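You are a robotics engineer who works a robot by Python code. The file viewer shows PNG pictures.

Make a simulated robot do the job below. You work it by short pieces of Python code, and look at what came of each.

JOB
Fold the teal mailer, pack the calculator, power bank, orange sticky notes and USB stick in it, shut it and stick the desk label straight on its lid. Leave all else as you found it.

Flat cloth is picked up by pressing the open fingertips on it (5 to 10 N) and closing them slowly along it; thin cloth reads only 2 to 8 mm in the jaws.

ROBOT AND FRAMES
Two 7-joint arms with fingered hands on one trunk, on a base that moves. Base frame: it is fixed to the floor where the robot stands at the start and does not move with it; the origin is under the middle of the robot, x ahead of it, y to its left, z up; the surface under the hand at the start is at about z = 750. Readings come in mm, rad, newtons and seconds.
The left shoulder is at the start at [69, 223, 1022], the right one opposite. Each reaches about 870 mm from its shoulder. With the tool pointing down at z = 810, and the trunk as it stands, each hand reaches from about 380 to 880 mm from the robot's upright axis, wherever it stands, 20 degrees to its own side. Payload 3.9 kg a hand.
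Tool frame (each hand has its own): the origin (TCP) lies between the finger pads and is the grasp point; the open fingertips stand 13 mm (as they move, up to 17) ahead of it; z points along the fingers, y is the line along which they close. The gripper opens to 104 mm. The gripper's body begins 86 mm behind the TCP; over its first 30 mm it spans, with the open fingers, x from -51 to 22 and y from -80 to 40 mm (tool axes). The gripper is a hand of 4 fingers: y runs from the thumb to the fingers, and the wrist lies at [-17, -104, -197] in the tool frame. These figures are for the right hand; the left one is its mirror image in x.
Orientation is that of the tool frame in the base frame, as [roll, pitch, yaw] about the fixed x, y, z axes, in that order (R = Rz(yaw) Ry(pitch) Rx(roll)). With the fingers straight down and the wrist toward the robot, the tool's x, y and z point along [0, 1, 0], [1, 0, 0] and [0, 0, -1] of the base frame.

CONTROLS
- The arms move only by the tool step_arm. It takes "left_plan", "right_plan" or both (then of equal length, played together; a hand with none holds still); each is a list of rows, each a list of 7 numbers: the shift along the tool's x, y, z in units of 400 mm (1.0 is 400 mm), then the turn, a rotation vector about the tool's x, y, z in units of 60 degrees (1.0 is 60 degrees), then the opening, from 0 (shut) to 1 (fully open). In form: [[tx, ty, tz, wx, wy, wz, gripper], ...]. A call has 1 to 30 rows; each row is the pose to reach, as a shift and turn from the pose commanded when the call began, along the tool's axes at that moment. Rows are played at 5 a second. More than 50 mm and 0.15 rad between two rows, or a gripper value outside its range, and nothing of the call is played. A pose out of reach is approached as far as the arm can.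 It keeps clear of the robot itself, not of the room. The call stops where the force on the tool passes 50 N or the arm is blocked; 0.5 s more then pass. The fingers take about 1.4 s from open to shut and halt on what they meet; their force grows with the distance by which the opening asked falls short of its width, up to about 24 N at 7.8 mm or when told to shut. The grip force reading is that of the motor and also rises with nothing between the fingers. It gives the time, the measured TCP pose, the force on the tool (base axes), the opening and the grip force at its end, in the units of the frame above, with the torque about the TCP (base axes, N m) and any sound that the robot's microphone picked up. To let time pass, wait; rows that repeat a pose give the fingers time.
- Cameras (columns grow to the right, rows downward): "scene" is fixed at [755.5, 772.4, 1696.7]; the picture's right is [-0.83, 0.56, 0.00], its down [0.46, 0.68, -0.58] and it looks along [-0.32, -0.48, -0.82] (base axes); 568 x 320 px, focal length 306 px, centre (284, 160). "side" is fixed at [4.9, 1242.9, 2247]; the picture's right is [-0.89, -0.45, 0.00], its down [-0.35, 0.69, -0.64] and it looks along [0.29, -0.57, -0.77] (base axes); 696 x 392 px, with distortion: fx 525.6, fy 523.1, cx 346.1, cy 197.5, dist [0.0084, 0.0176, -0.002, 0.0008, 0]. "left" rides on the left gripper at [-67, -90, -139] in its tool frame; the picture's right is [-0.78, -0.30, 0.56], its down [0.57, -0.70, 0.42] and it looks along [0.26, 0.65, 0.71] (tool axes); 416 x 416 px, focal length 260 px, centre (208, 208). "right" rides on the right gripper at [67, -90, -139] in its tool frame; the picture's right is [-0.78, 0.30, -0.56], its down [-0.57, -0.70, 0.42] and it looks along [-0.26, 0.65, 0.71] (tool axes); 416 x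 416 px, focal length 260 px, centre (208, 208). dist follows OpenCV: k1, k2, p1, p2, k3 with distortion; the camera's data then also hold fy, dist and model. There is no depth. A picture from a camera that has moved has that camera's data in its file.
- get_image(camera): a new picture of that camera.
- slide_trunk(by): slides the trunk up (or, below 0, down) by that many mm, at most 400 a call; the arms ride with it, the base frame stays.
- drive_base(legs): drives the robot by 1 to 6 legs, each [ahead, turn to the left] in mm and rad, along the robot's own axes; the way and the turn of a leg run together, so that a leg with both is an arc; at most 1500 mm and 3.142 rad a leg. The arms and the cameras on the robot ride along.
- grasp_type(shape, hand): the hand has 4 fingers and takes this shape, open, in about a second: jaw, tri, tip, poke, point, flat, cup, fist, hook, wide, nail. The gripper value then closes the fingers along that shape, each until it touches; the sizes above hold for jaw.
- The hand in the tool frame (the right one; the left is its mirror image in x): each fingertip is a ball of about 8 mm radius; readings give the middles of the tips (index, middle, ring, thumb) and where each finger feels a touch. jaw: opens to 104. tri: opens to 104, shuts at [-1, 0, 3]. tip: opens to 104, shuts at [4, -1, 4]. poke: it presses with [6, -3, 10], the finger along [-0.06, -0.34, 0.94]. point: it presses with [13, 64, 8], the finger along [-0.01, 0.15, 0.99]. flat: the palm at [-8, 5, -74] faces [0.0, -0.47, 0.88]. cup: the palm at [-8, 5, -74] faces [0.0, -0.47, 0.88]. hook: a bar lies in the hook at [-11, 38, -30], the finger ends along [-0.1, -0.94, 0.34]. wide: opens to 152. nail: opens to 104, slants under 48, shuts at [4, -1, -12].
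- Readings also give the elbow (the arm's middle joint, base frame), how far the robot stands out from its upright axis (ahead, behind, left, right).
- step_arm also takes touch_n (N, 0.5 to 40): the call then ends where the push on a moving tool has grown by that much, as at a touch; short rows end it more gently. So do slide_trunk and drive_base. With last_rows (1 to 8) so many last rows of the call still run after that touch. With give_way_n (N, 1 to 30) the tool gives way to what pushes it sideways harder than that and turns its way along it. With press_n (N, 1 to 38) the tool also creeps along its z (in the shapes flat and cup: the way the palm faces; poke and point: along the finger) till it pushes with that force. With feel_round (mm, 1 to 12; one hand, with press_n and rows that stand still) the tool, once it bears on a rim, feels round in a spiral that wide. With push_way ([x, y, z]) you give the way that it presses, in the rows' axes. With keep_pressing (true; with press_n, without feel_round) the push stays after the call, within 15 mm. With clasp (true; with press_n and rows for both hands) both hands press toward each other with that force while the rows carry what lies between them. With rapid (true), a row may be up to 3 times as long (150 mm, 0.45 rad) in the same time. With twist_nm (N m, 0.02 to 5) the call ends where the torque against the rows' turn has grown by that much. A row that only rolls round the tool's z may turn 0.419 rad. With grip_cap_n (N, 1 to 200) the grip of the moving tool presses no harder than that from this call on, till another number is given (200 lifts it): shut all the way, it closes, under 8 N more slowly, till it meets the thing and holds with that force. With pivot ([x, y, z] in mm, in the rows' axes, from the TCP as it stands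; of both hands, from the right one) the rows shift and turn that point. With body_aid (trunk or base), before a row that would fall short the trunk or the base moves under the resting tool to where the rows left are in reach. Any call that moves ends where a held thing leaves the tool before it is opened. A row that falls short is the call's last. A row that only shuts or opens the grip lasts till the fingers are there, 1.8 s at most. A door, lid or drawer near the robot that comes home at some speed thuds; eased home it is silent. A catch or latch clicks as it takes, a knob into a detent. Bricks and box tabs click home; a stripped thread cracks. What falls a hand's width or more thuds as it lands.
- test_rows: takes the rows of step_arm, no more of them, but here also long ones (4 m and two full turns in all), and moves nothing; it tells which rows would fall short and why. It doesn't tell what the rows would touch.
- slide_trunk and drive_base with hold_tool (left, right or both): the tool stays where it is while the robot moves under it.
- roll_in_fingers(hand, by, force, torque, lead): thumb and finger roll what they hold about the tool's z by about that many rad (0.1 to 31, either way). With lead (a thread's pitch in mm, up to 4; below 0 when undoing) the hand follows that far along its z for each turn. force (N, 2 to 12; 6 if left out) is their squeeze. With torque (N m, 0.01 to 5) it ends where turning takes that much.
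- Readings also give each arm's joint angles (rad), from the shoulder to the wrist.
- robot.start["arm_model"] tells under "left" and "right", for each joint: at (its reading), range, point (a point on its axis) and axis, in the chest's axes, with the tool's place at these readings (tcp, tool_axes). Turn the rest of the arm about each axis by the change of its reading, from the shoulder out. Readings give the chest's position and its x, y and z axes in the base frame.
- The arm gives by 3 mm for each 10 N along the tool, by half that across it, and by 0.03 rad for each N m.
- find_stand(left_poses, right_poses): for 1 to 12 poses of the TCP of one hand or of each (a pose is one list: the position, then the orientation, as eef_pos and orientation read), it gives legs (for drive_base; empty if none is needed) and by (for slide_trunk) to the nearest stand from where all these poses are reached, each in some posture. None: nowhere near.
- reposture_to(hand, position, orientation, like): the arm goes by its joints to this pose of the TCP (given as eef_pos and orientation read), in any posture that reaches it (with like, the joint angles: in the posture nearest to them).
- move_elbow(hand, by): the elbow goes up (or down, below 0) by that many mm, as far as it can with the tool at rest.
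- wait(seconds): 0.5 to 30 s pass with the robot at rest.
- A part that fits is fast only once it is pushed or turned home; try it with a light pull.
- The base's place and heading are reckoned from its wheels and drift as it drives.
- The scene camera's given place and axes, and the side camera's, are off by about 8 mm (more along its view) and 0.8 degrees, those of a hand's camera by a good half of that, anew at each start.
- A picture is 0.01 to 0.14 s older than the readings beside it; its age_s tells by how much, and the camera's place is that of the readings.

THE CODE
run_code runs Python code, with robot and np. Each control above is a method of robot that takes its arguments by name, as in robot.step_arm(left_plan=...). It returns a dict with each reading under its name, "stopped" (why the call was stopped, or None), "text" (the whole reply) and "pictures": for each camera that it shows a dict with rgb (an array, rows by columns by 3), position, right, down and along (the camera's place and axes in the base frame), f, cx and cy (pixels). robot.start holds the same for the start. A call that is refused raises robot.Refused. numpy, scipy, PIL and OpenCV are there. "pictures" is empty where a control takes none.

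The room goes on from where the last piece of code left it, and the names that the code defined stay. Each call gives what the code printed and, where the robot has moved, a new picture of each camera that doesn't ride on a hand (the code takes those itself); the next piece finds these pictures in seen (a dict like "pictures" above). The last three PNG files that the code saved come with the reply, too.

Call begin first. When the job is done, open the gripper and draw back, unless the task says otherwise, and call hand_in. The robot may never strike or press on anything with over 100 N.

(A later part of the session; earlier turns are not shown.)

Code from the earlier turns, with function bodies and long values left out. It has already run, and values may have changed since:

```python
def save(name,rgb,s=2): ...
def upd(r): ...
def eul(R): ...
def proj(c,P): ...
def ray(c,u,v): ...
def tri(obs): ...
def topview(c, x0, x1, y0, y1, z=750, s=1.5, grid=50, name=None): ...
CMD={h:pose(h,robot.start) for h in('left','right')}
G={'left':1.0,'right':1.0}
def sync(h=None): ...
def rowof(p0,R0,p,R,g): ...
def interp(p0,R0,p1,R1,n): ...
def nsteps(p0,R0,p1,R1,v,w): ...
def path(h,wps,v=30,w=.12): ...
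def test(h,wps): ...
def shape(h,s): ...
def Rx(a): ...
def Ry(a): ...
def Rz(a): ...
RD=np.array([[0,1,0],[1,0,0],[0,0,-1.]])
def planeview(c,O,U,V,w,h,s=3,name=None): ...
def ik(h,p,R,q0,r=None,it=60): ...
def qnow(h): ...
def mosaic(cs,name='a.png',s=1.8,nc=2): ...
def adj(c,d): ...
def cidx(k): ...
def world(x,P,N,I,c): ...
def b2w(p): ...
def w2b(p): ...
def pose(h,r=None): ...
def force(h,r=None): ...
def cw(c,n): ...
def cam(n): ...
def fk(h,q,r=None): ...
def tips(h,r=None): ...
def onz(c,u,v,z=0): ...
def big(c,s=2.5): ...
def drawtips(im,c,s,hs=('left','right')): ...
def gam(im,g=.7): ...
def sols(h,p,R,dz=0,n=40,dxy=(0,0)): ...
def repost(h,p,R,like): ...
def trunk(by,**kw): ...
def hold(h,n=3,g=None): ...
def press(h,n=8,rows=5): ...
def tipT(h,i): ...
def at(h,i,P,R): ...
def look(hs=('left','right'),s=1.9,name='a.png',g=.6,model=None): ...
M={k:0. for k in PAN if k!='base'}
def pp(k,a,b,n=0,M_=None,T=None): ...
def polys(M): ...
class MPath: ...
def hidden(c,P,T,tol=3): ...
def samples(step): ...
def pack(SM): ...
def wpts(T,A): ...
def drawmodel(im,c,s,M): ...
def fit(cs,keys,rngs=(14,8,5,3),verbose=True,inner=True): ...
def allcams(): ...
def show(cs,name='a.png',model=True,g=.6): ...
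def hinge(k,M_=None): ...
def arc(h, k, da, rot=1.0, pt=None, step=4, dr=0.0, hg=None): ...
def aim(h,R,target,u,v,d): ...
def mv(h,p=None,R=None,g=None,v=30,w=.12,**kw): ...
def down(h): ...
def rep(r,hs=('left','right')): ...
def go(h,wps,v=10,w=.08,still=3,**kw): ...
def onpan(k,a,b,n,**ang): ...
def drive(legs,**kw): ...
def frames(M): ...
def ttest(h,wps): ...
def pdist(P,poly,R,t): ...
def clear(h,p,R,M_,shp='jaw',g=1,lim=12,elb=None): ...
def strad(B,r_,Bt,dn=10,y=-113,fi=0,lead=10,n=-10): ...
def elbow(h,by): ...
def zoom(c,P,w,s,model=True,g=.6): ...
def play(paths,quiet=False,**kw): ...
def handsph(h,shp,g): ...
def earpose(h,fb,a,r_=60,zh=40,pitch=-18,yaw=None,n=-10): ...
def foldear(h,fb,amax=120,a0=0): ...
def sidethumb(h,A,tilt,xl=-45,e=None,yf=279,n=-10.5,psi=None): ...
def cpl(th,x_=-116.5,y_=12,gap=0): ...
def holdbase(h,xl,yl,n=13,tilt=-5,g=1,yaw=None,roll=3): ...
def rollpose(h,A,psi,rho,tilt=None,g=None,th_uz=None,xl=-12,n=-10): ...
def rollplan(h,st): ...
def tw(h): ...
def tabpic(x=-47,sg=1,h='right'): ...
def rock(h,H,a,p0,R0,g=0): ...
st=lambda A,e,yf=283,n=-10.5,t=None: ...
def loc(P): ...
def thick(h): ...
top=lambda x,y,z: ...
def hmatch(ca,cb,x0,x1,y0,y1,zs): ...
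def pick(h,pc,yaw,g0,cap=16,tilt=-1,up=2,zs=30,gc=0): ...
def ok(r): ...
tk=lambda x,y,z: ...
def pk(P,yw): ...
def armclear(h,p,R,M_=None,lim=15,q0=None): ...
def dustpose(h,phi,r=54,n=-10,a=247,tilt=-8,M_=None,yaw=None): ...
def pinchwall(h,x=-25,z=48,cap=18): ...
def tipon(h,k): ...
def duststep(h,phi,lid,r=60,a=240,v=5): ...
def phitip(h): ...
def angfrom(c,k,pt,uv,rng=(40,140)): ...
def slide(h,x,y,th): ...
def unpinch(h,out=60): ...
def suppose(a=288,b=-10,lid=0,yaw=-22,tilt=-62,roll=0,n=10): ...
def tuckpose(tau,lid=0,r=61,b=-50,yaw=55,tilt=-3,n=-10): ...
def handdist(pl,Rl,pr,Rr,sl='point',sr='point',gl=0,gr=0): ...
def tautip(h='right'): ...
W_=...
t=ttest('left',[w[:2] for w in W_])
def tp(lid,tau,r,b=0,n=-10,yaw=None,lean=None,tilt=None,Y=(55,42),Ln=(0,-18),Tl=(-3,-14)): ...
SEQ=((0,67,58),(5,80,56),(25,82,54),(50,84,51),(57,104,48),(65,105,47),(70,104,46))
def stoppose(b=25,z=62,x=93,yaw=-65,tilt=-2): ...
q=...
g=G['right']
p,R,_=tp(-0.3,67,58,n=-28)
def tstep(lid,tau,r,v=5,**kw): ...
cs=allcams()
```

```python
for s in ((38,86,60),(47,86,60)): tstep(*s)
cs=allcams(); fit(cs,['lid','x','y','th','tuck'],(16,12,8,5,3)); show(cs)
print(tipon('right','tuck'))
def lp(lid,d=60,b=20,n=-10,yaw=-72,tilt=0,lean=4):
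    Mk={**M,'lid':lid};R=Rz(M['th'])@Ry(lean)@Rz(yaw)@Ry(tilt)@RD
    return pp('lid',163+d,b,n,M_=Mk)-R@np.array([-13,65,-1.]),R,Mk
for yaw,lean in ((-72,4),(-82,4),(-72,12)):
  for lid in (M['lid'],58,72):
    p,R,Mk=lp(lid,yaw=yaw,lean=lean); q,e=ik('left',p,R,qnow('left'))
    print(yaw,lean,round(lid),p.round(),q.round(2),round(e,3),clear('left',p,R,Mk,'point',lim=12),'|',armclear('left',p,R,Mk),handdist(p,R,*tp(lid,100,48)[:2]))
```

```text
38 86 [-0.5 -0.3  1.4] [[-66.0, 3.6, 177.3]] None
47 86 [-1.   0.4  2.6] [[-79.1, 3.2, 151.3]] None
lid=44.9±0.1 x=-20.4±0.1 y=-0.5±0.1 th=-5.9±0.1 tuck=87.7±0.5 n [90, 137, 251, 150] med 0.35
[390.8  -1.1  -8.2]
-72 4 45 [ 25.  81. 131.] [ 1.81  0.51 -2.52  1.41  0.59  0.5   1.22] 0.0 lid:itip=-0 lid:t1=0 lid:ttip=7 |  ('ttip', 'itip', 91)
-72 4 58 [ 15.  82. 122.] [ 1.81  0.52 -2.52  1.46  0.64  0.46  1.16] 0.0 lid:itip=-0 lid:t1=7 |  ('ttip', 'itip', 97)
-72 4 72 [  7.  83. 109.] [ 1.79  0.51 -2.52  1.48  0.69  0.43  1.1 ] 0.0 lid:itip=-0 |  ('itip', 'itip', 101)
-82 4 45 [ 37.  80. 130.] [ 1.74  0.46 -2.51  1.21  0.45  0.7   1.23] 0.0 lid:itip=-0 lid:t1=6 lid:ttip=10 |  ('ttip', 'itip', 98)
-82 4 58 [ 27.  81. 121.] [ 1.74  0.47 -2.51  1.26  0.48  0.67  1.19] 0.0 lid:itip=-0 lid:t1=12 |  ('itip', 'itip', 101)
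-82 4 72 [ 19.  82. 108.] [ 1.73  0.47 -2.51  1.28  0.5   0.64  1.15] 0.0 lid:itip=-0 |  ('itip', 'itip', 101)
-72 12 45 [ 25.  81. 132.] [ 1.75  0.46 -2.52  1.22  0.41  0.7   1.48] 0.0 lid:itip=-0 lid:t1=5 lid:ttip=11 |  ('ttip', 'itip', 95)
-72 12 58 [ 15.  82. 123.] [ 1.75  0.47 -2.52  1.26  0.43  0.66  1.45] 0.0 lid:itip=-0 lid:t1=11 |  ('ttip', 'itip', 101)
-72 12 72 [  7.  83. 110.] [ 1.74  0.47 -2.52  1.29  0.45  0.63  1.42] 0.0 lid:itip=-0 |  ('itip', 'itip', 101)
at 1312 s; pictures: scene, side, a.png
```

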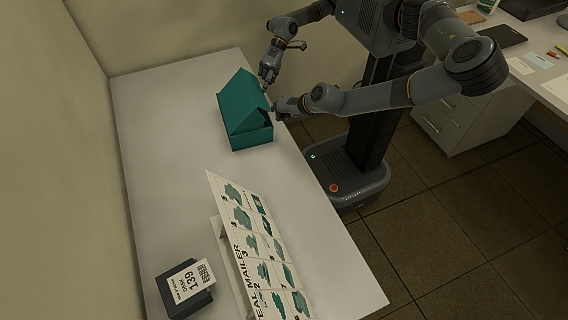

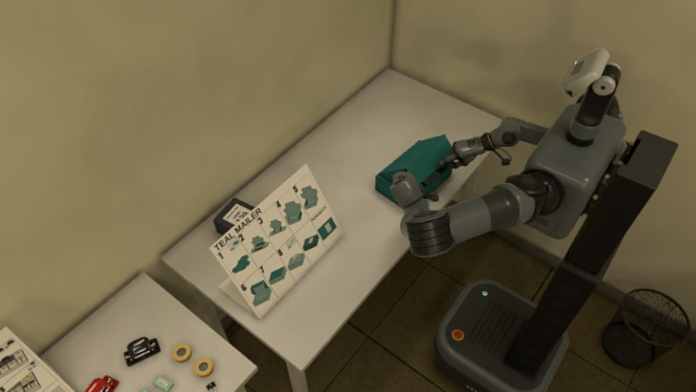

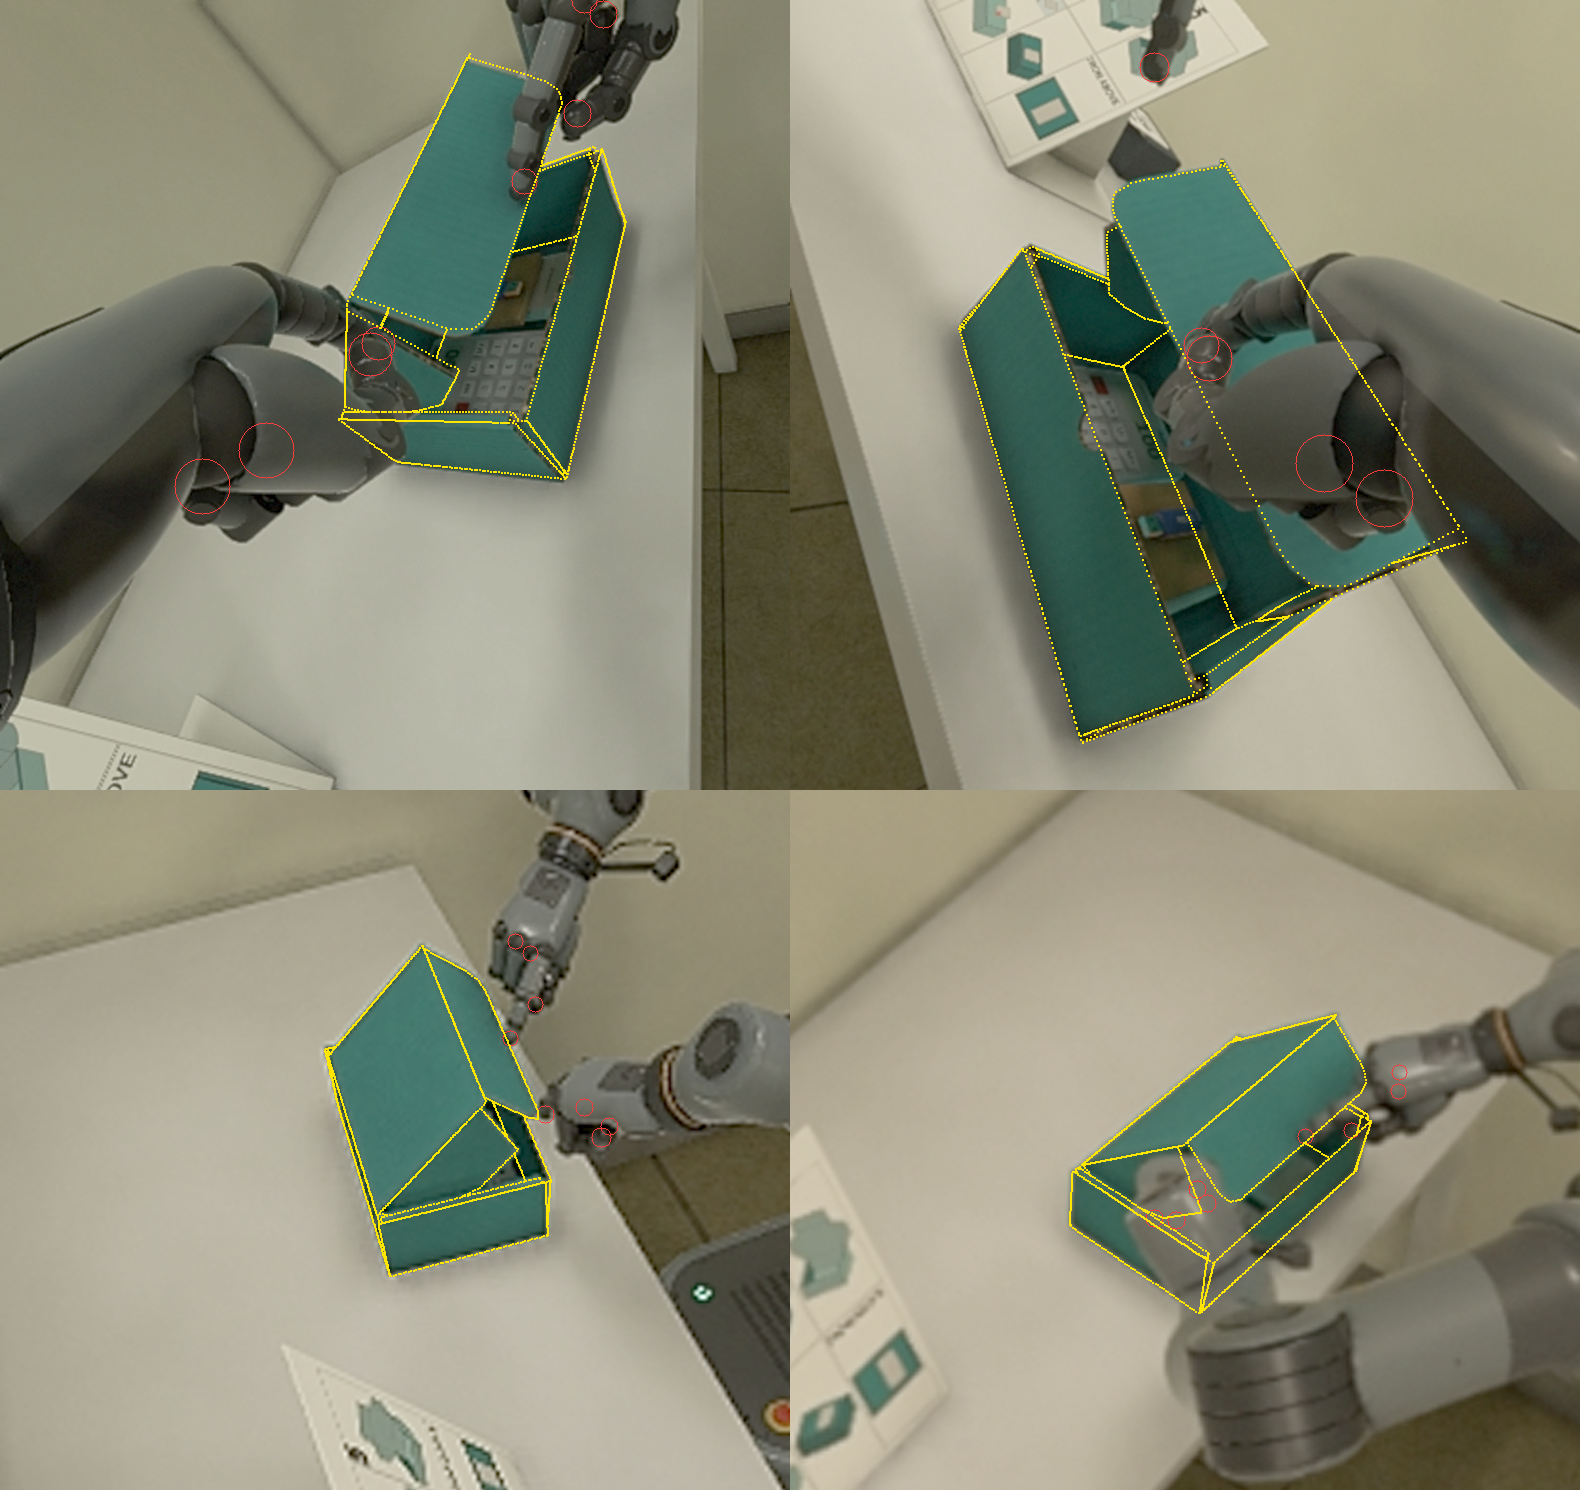

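```python
g=G['left']
LK=dict(yaw=-80,lean=6,d=60,b=20)
p,R,Mk=lp(45,**LK)
W_=[(np.array([-20,215,200.]),Rz(-72)@RD,g),(p+[22,30,55],R,g),(lp(45,n=-24,**LK)[0],R,g)]
for w in W_: print(w[0].round(),clear('left',w[0],w[1],M,'point',lim=15),'|',armclear('left',w[0],w[1],lim=25))
t=ttest('left',[w[:2] for w in W_]+[(p,R)]);print(t); assert t.startswith('every')
ok(go('left',W_,v=18,still=1))
print(force('right').round(1),tw('right'))
p,R,Mk=lp(47,**LK); ok(go('left',[(p,R,g)],v=5,still=2))
cs=allcams(); fit(cs,['lid','x','y','th','tuck'],(16,12,8,5,3)); show(cs)
print(tipon('right','tuck'),tipon('left','lid'))
```

```text
[-20. 215. 200.]  | 
[ 56. 110. 185.]  | 
[ 44.  79. 140.] lid:itip=14 | 
every row is in reach
L p [ 45.9  79.6 140.6] F [ 0.3 -0.   0.1] w 0.0 gf 0.0 elb [-182.  340.  512.]  |  
[0.3 0.6 1.9] [[-79.4, 1.9, 152.5], None, None, None]
L p [ 34.9  80.8 129.6] F [1.9 0.2 1. ] w 0.0 gf 0.0 elb [-183.  345.  509.] T{'i': [-17, 67, 6]} |  
lid=44.4±0.1 x=-20.3±0.2 y=-0.4±0.2 th=-6.0±0.1 tuck=91.0±0.3 n [85, 104, 160, 133] med 0.35
[392.9  -1.1 -11.6] [221.5  21.7  -8.6]
at 1317 s; pictures: scene, side, a.png
```

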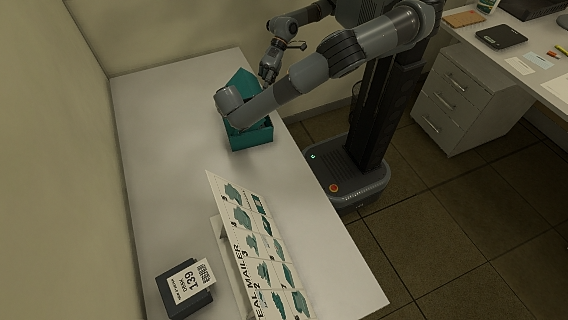

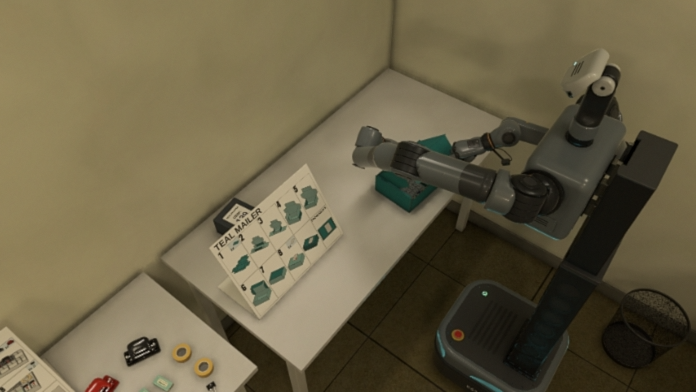

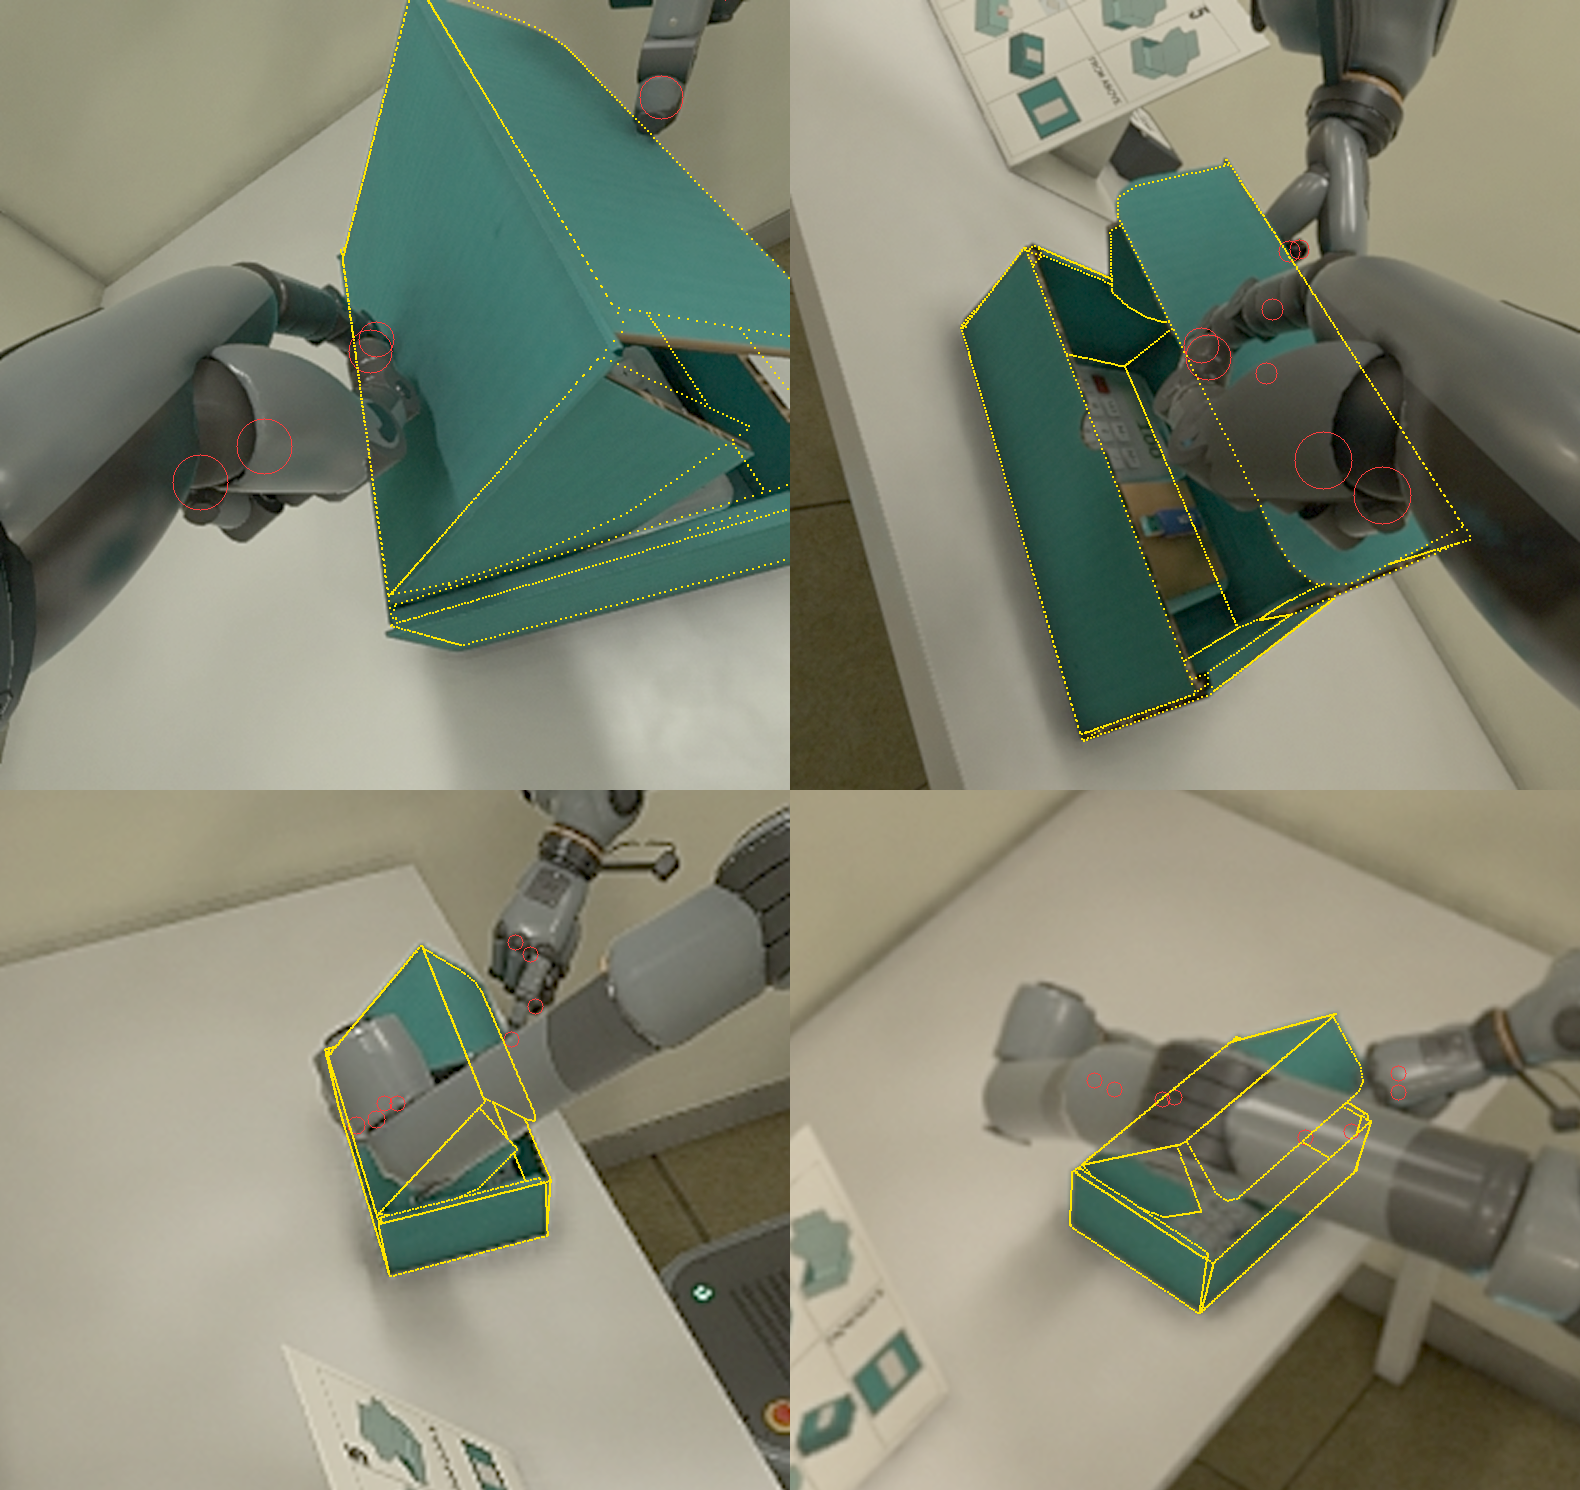

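```python
def lstep(lid,v=4,**kw):
    p,R,Mk=lp(lid,**{**LK,**kw}); rr=ok(go('left',[(p,R,G['left'])],v=v,still=2,quiet=True)); M['lid']=lid
    print('L',lid,force('left').round(1),tw('left')[:1],rr.get('heard'))
lstep(52)
g=G['right']
KW=dict(Y=(42,42),Ln=(-18,-18),Tl=(-14,-14))
W_=[tp(51,78,66,**KW),tp(51,66,66,n=-14,**KW),tp(51,66,42,n=-16,**KW)]
for w in W_: print(clear('right',w[0],w[1],w[2],'point',lim=8))
W_=[(w[0],w[1],g) for w in W_]
t=ttest('right',[w[:2] for w in W_]); assert t.startswith('every'),t
ok(go('right',W_,v=7,still=2)); M['tuck']=67;M['lid']=51
cs=allcams(); fit(cs,['lid','x','y','th','tuck'],(16,12,8,5,3)); show(cs)
print(tipon('right','tuck'),tipon('left','lid'),force('left'))
```

```text
L 52 [3.5 0.2 0.3] [[37.0, 17.5, 121.7]] None
tuck:itip=-0
tuck:itip=4
tuck:itip=6
R p [-144.4  -38.   146.5] F [-0.  -0.2  0.1] w 0.0 gf 0.1 elb [-615. -274.  259.]  |  
lid=49.2±0.1 x=-19.2±0.3 y=0.1±0.2 th=-5.5±0.1 tuck=68.7±0.4 n [101, 117, 154, 109] med 0.56
[371.4  -0.1 -11.9] [222.7  21.4  -7.5] [ 2.14 -0.64  2.3 ]
at 1321 s; pictures: scene, side, a.png
```

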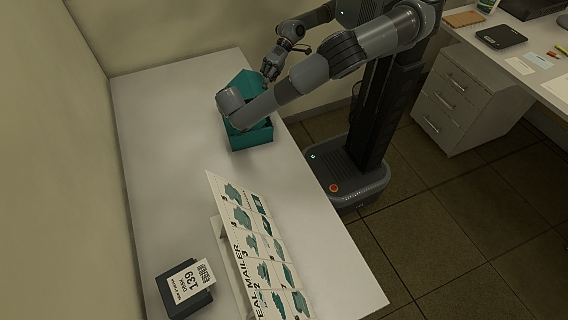

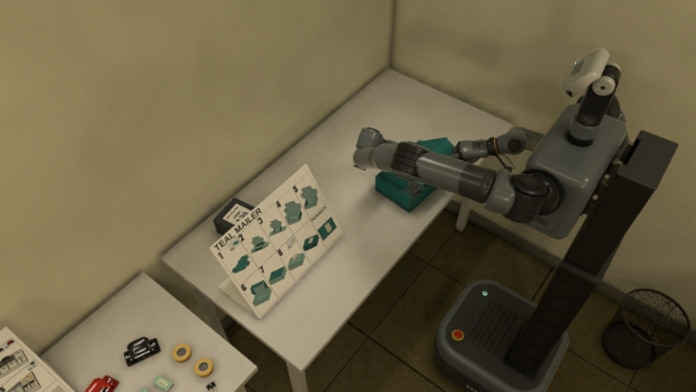

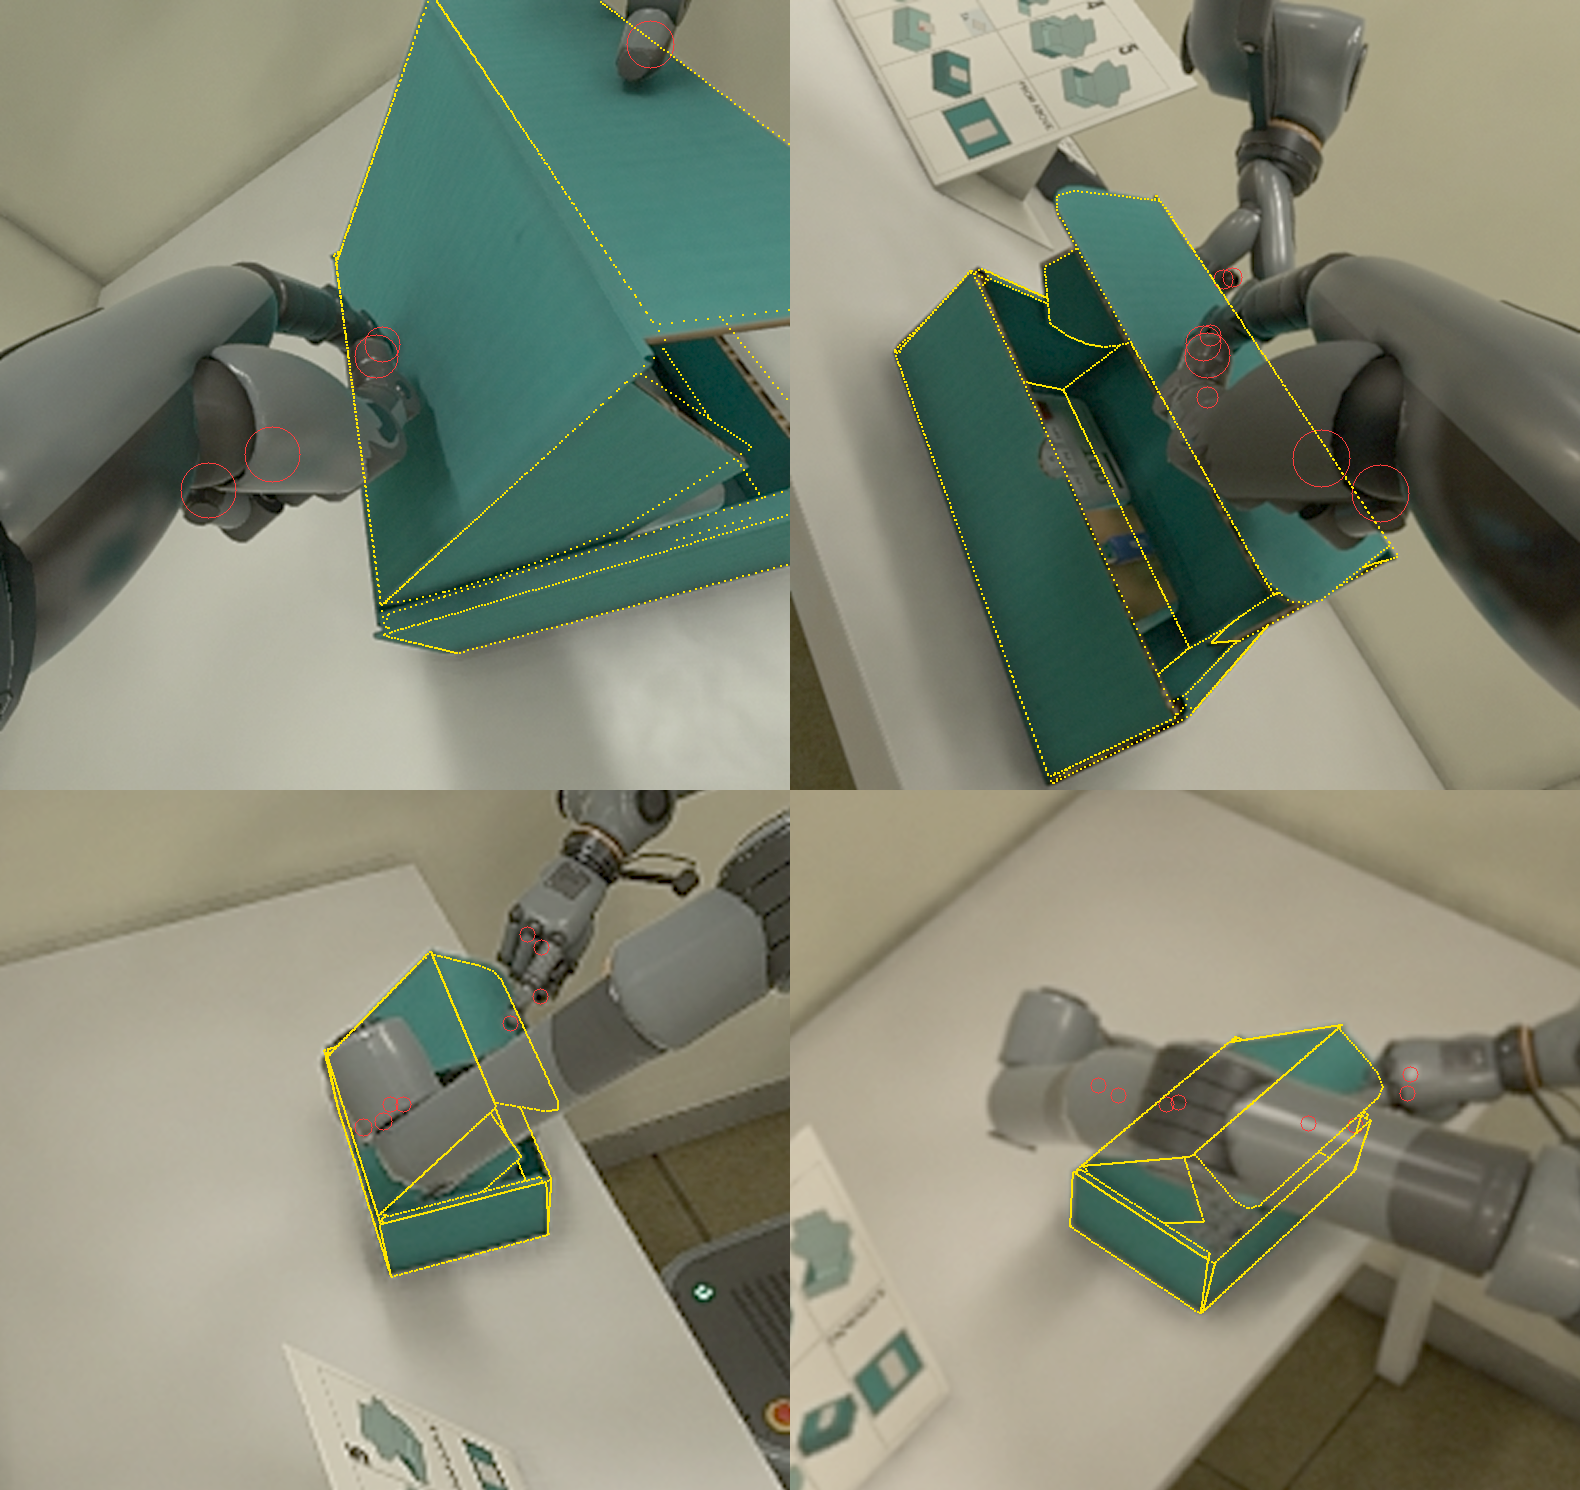

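```python
fit(cs[1:],['lid','x','y','th','tuck'],(8,5,3))
L0=M['lid']
for tau in (78,90,100): tstep(L0,tau,46,**KW); print('   left',force('left').round(1))
cs=allcams(); fit(cs[1:],['lid','x','y','th','tuck'],(16,12,8,5,3)); show(cs)
def tipinfo():
    t=loc(pp('tuck',397,0,0));f=loc(pp('F',-162,0,0));H=loc(pp('lid',163,0,0))
    print('tuck tip',t.round(1),'wall top',f.round(1),'radius',np.linalg.norm(t-H).round(1),'vs',np.linalg.norm(f-H).round(1))
print(tipon('right','tuck'),tipon('left','lid'),force('left')); tipinfo()
```

```text
lid=49.3±0.1 x=-20.2±0.2 y=-0.5±0.2 th=-5.9±0.1 tuck=67.7±0.7 n [121, 152, 110] med 0.29
49.283995802083005 78 [-1.   0.5  1.3] [[-78.9, 0.9, 156.8]] None
   left [ 0.4 -0.5  0.7]
49.283995802083005 90 [-2.5  1.3  2.4] [[-71.0, 3.7, 152.2]] None
   left [-0.   0.6 -0.1]
49.283995802083005 100 [-2.9 -0.   0.9] [[-64.8, 3.5, 146.7]] None
   left [1.3 0.6 0.9]
lid=53.0±0.1 x=-15.1±0.2 y=-1.2±0.2 th=-5.5±0.1 tuck=90.0±0.7 n [133, 158, 126] med 0.31
[364.9   1.1  -8.6] [226.2  22.7  -8.9] [1.31 0.63 0.9 ]
tuck tip [-92.    0.  117.2] wall top [-88.2   0.   81.3] radius 176.2 vs 169.0
at 1325 s; pictures: scene, side, a.png
```

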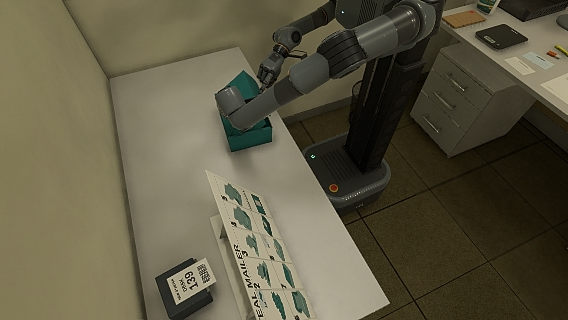

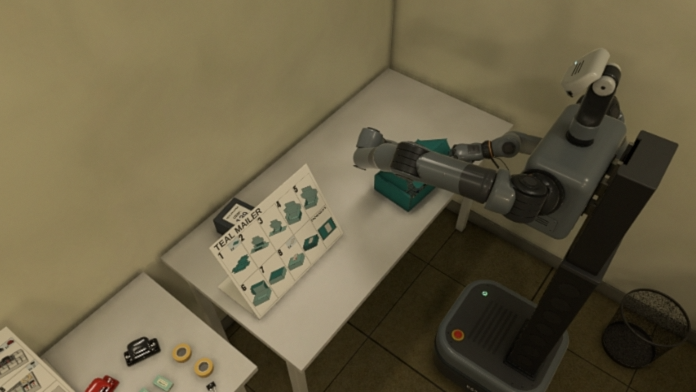

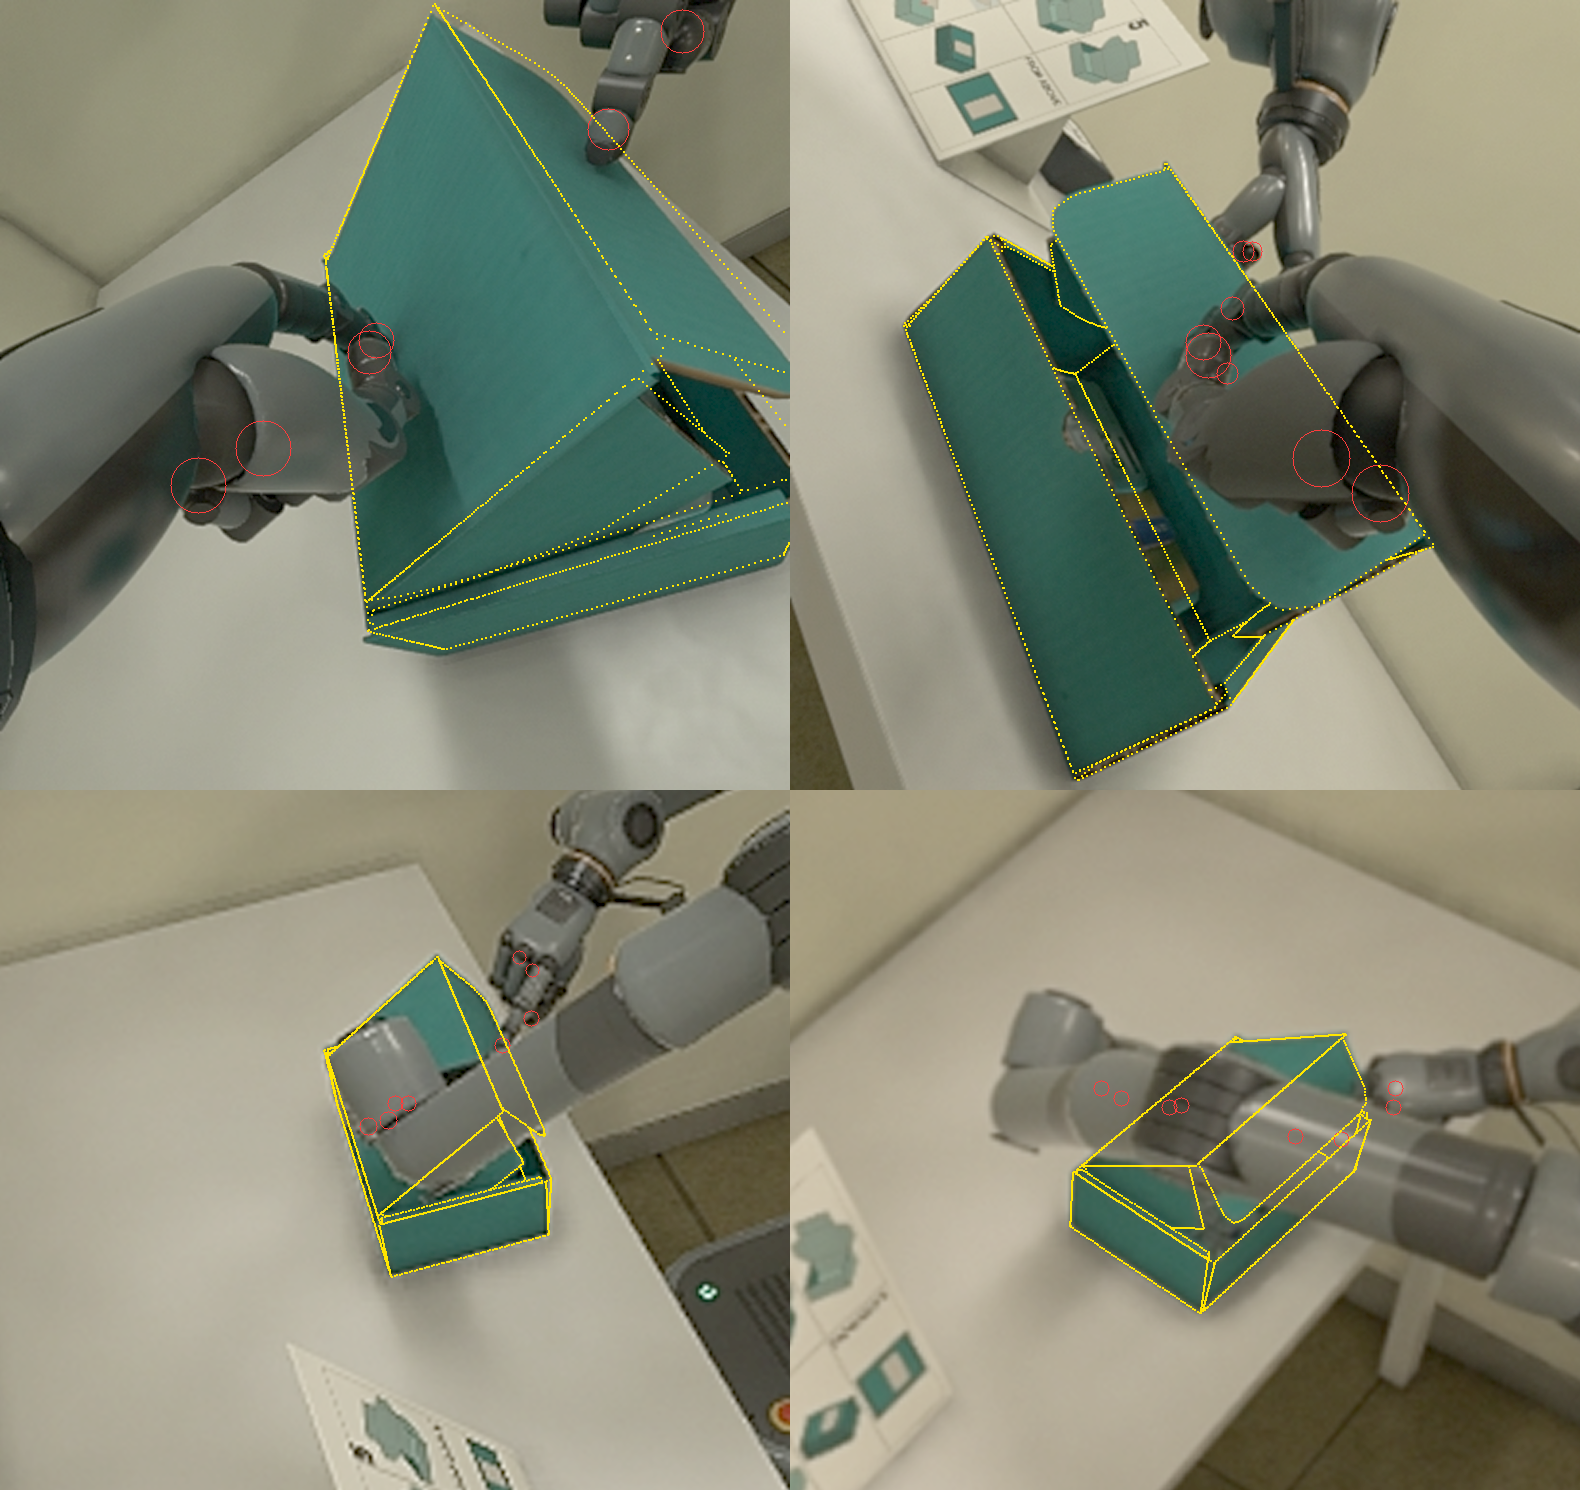

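```python
def stoppose(b=25,z=68,x=94,yaw=-85,tilt=0,lean=10):
    R=Rz(M['th'])@Ry(lean)@Rz(yaw)@Ry(tilt)@RD
    return pp('base',x,b,z-1.5)-R@np.array([-13,65,-1.]),R
for yaw,lean,tilt,z in ((-85,10,0,72),(-90,10,5,72),(-80,20,5,72),(-75,25,10,72),(-95,0,0,72),(-85,15,12,72),(-85,15,12,66)):
    p,R=stoppose(yaw=yaw,z=z,lean=lean,tilt=tilt); q,e=ik('left',p,R,qnow('left'))
    print(yaw,lean,tilt,z,p.round(),q.round(2),round(e,3),clear('left',p,R,M,'point',lim=8),'|',armclear('left',p,R,M),ttest('left',[(p,R)])[:150])
print(qnow('left').round(2), fk('left',qnow('left'))[2].round())
```

```text
-85 10 0 72 [94. 80. 70.] [ 1.4   0.23 -2.52  0.48  0.34  1.09  1.42] 0.103 B:itip=3 B:t1=3 B:ttip=7 lid:t1=2 lid:ttip=6 lid:itip=7 |  IK! left hand would fall short: row 1 (row 1: joint 3 at its end (1 is at the shoulder); short by 25.0 mm and 0.035 rad; the last pose is in reach with th
-90 10 5 72 [101.  78.  74.] [ 1.44  0.22 -2.52  0.48  0.25  1.13  1.43] 0.147 B:itip=3 B:idip=8 lid:itip=7 lid:idip=8 |  IK! left hand would fall short: row 1 (row 1: joint 3 at its end (1 is at the shoulder); short by 34.0 mm and 0.07 rad; the last pose is in reach with the
-80 20 5 72 [90. 80. 76.] [ 1.44  0.22 -2.52  0.48  0.24  1.19  1.67] 0.178 B:itip=3 lid:itip=7 |  IK! left hand would fall short: row 1 (row 1: joint 3 at its end (1 is at the shoulder); short by 34.0 mm and 0.122 rad; no clear posture reaches the last
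-75 25 10 72 [88. 80. 83.] [ 1.47  0.21 -2.52  0.48  0.15  1.24  1.86] 0.22 B:itip=3 lid:itip=7 |  IK! left hand would fall short: row 1 (row 1: the arm is stretched; short by 35.0 mm and 0.192 rad; no clear posture reaches the last pose from here; it d
-95 0 0 72 [105.  76.  71.] [ 1.41  0.22 -2.52  0.48  0.35  1.05  1.18] 0.086 B:itip=3 B:idip=5 B:t1=6 lid:idip=5 lid:t1=6 lid:ttip=6 |  IK! left hand would fall short: row 1 (row 1: joint 3 at its end (1 is at the shoulder); short by 24.0 mm and 0.07 rad; the last pose is in reach with the
-85 15 12 72 [97. 78. 82.] [ 1.48  0.2  -2.52  0.48  0.13  1.17  1.64] 0.178 B:itip=3 lid:itip=7 |  IK! left hand would fall short: row 1 (row 1: joint 3 at its end (1 is at the shoulder); short by 35.0 mm and 0.122 rad; no clear posture reaches the last
-85 15 12 66 [97. 78. 76.] [ 1.47  0.19 -2.52  0.48  0.13  1.16  1.64] 0.184 B:itip=3 B:idip=8 lid:idip=8 |  IK! left hand would fall short: row 1 (row 1: the arm is stretched; short by 37.0 mm and 0.122 rad; no clear posture reaches the last pose from here; it d
[ 1.58  0.57 -2.24  1.13  0.01  0.71  1.52] [[-487.  222.  489.]
 [-468.  286.  509.]
 [-384.  309.  517.]
 [-183.  347.  511.]
 [ -94.  320.  448.]
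 [  59.  184.  322.]
 [  56.  151.  278.]]
at 1325 s; pictures: scene, side
```

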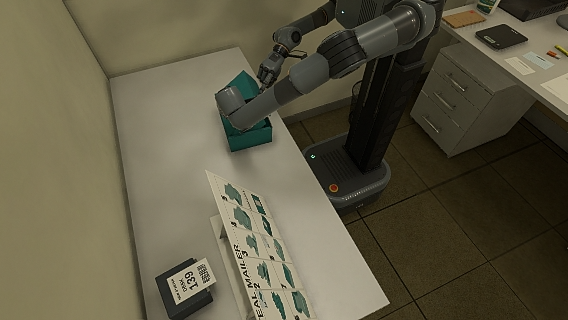

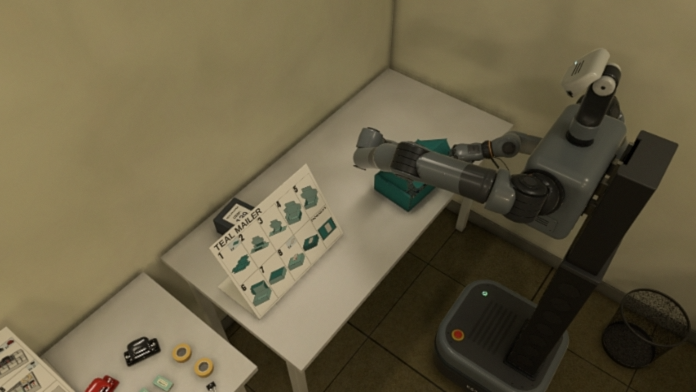

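```python
print(loc(pp('lid',163,0,0)))
for yaw,lean,tilt,b in ((-72,2,0,20),(-76,2,0,20),(-68,6,0,20),(-72,0,6,20),(-80,0,0,20)):
    p,R=stoppose(yaw=yaw,z=88,x=88,lean=lean,tilt=tilt,b=b); q,e=ik('left',p,R,qnow('left'))
    print(yaw,lean,tilt,p.round(),q.round(2),round(e,3),clear('left',p,R,M,'point',lim=10),'|',armclear('left',p,R,M),ttest('left',[(p,R)])[:150])
```

```text
[80.82 -0.   82.49]
-72 2 0 [73. 77. 87.] [ 1.48  0.46 -2.23  0.94  0.07  0.62  1.53] 0.001 B:itip=-1 lid:itip=-1 lid:t1=2 lid:ttip=9 |  every row is in reach
-76 2 0 [78. 76. 87.] [ 1.45  0.42 -2.24  0.83  0.07  0.72  1.48] 0.0 B:itip=-1 lid:itip=-1 lid:t1=4 lid:ttip=10 |  every row is in reach
-68 6 0 [68. 76. 88.] [ 1.5   0.44 -2.27  0.93  0.09  0.64  1.63] 0.001 B:itip=-1 lid:itip=-1 lid:t1=2 lid:ttip=10 |  every row is in reach
-72 0 6 [73. 76. 94.] [ 1.56  0.42 -2.32  0.96  0.03  0.59  1.63] 0.0 B:itip=-1 lid:itip=-1 lid:t1=6 |  every row is in reach
-80 0 0 [82. 76. 87.] [ 1.43  0.4  -2.23  0.78  0.06  0.76  1.41] 0.0 B:itip=-1 lid:itip=-1 lid:t1=6 |  every row is in reach
at 1325 s; pictures: scene, side
```

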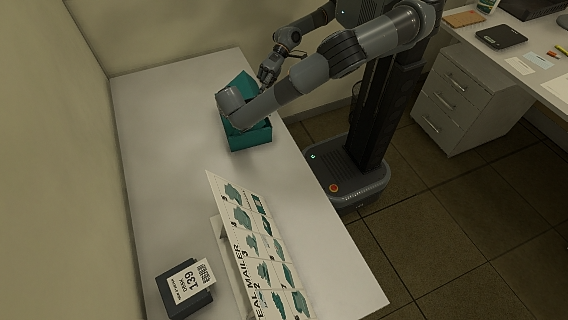

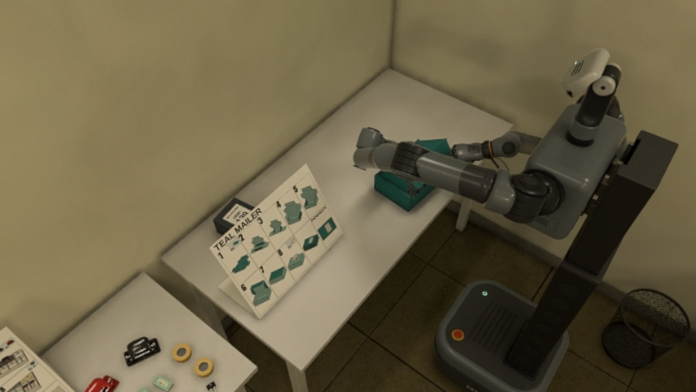

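```python
SK=dict(yaw=-78,lean=0,tilt=4,b=12);g=G['left']
p,R=CMD['left']
W_=[(p+[12,0,10],R,g),(*stoppose(x=86,z=112,**SK),g),(*stoppose(x=86,z=97,**SK),g)]
pe,Re=stoppose(x=86,z=82,**SK)
t=ttest('left',[w[:2] for w in W_]+[(pe,Re)]); assert t.startswith('every'),t
ok(go('left',W_,v=9,still=2))
r=go('left',[(pe,Re,g)],v=2,still=2,touch_n=4)
print(r['stopped'],force('left'),tw('left'),loc(tips('left')[0]))
cs=allcams(); fit(cs[1:],['lid','x','y','th','tuck'],(16,12,8,5,3)); show(cs)
print(tipon('right','tuck'),loc(tips('left')[0]),force('right')); tipinfo()
```

```text
L p [ 77.1  69.5 101. ] F [-0.   0.  -0.3] w 0.0 gf 0.0 elb [-181.  309.  472.]  |  
L p [79.5 68.9 92.5] F [ 1.1  0.6 -0.5] w 96.2 gf 0.1 elb [-179.  311.  463.] T{'i': [-18, 62, 4]} | STOP stopped in row 7 (left hand): the force on the tool changed by as much as was asked; the c 
stopped in row 7 (left hand): the force on the tool changed by as much as was asked; the commanded pose now lies on the row's line, as far along as the tool got [ 1.11  0.6  -0.5 ] [[82.5, 14.8, 84.7], None, None, None] [88.3  14.26 88.46]
lid=52.8±0.1 x=-14.2±0.3 y=-0.2±0.2 th=-5.7±0.2 tuck=88.8±0.8 n [136, 119, 130] med 0.8
[366.7  -1.5 -10.2] [87.43 13.48 88.46] [-2.16  0.74  0.9 ]
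tuck tip [-93.2   0.  118.7] wall top [-88.2   0.   81.3] radius 177.7 vs 169.0
at 1330 s; pictures: scene, side, a.png
```

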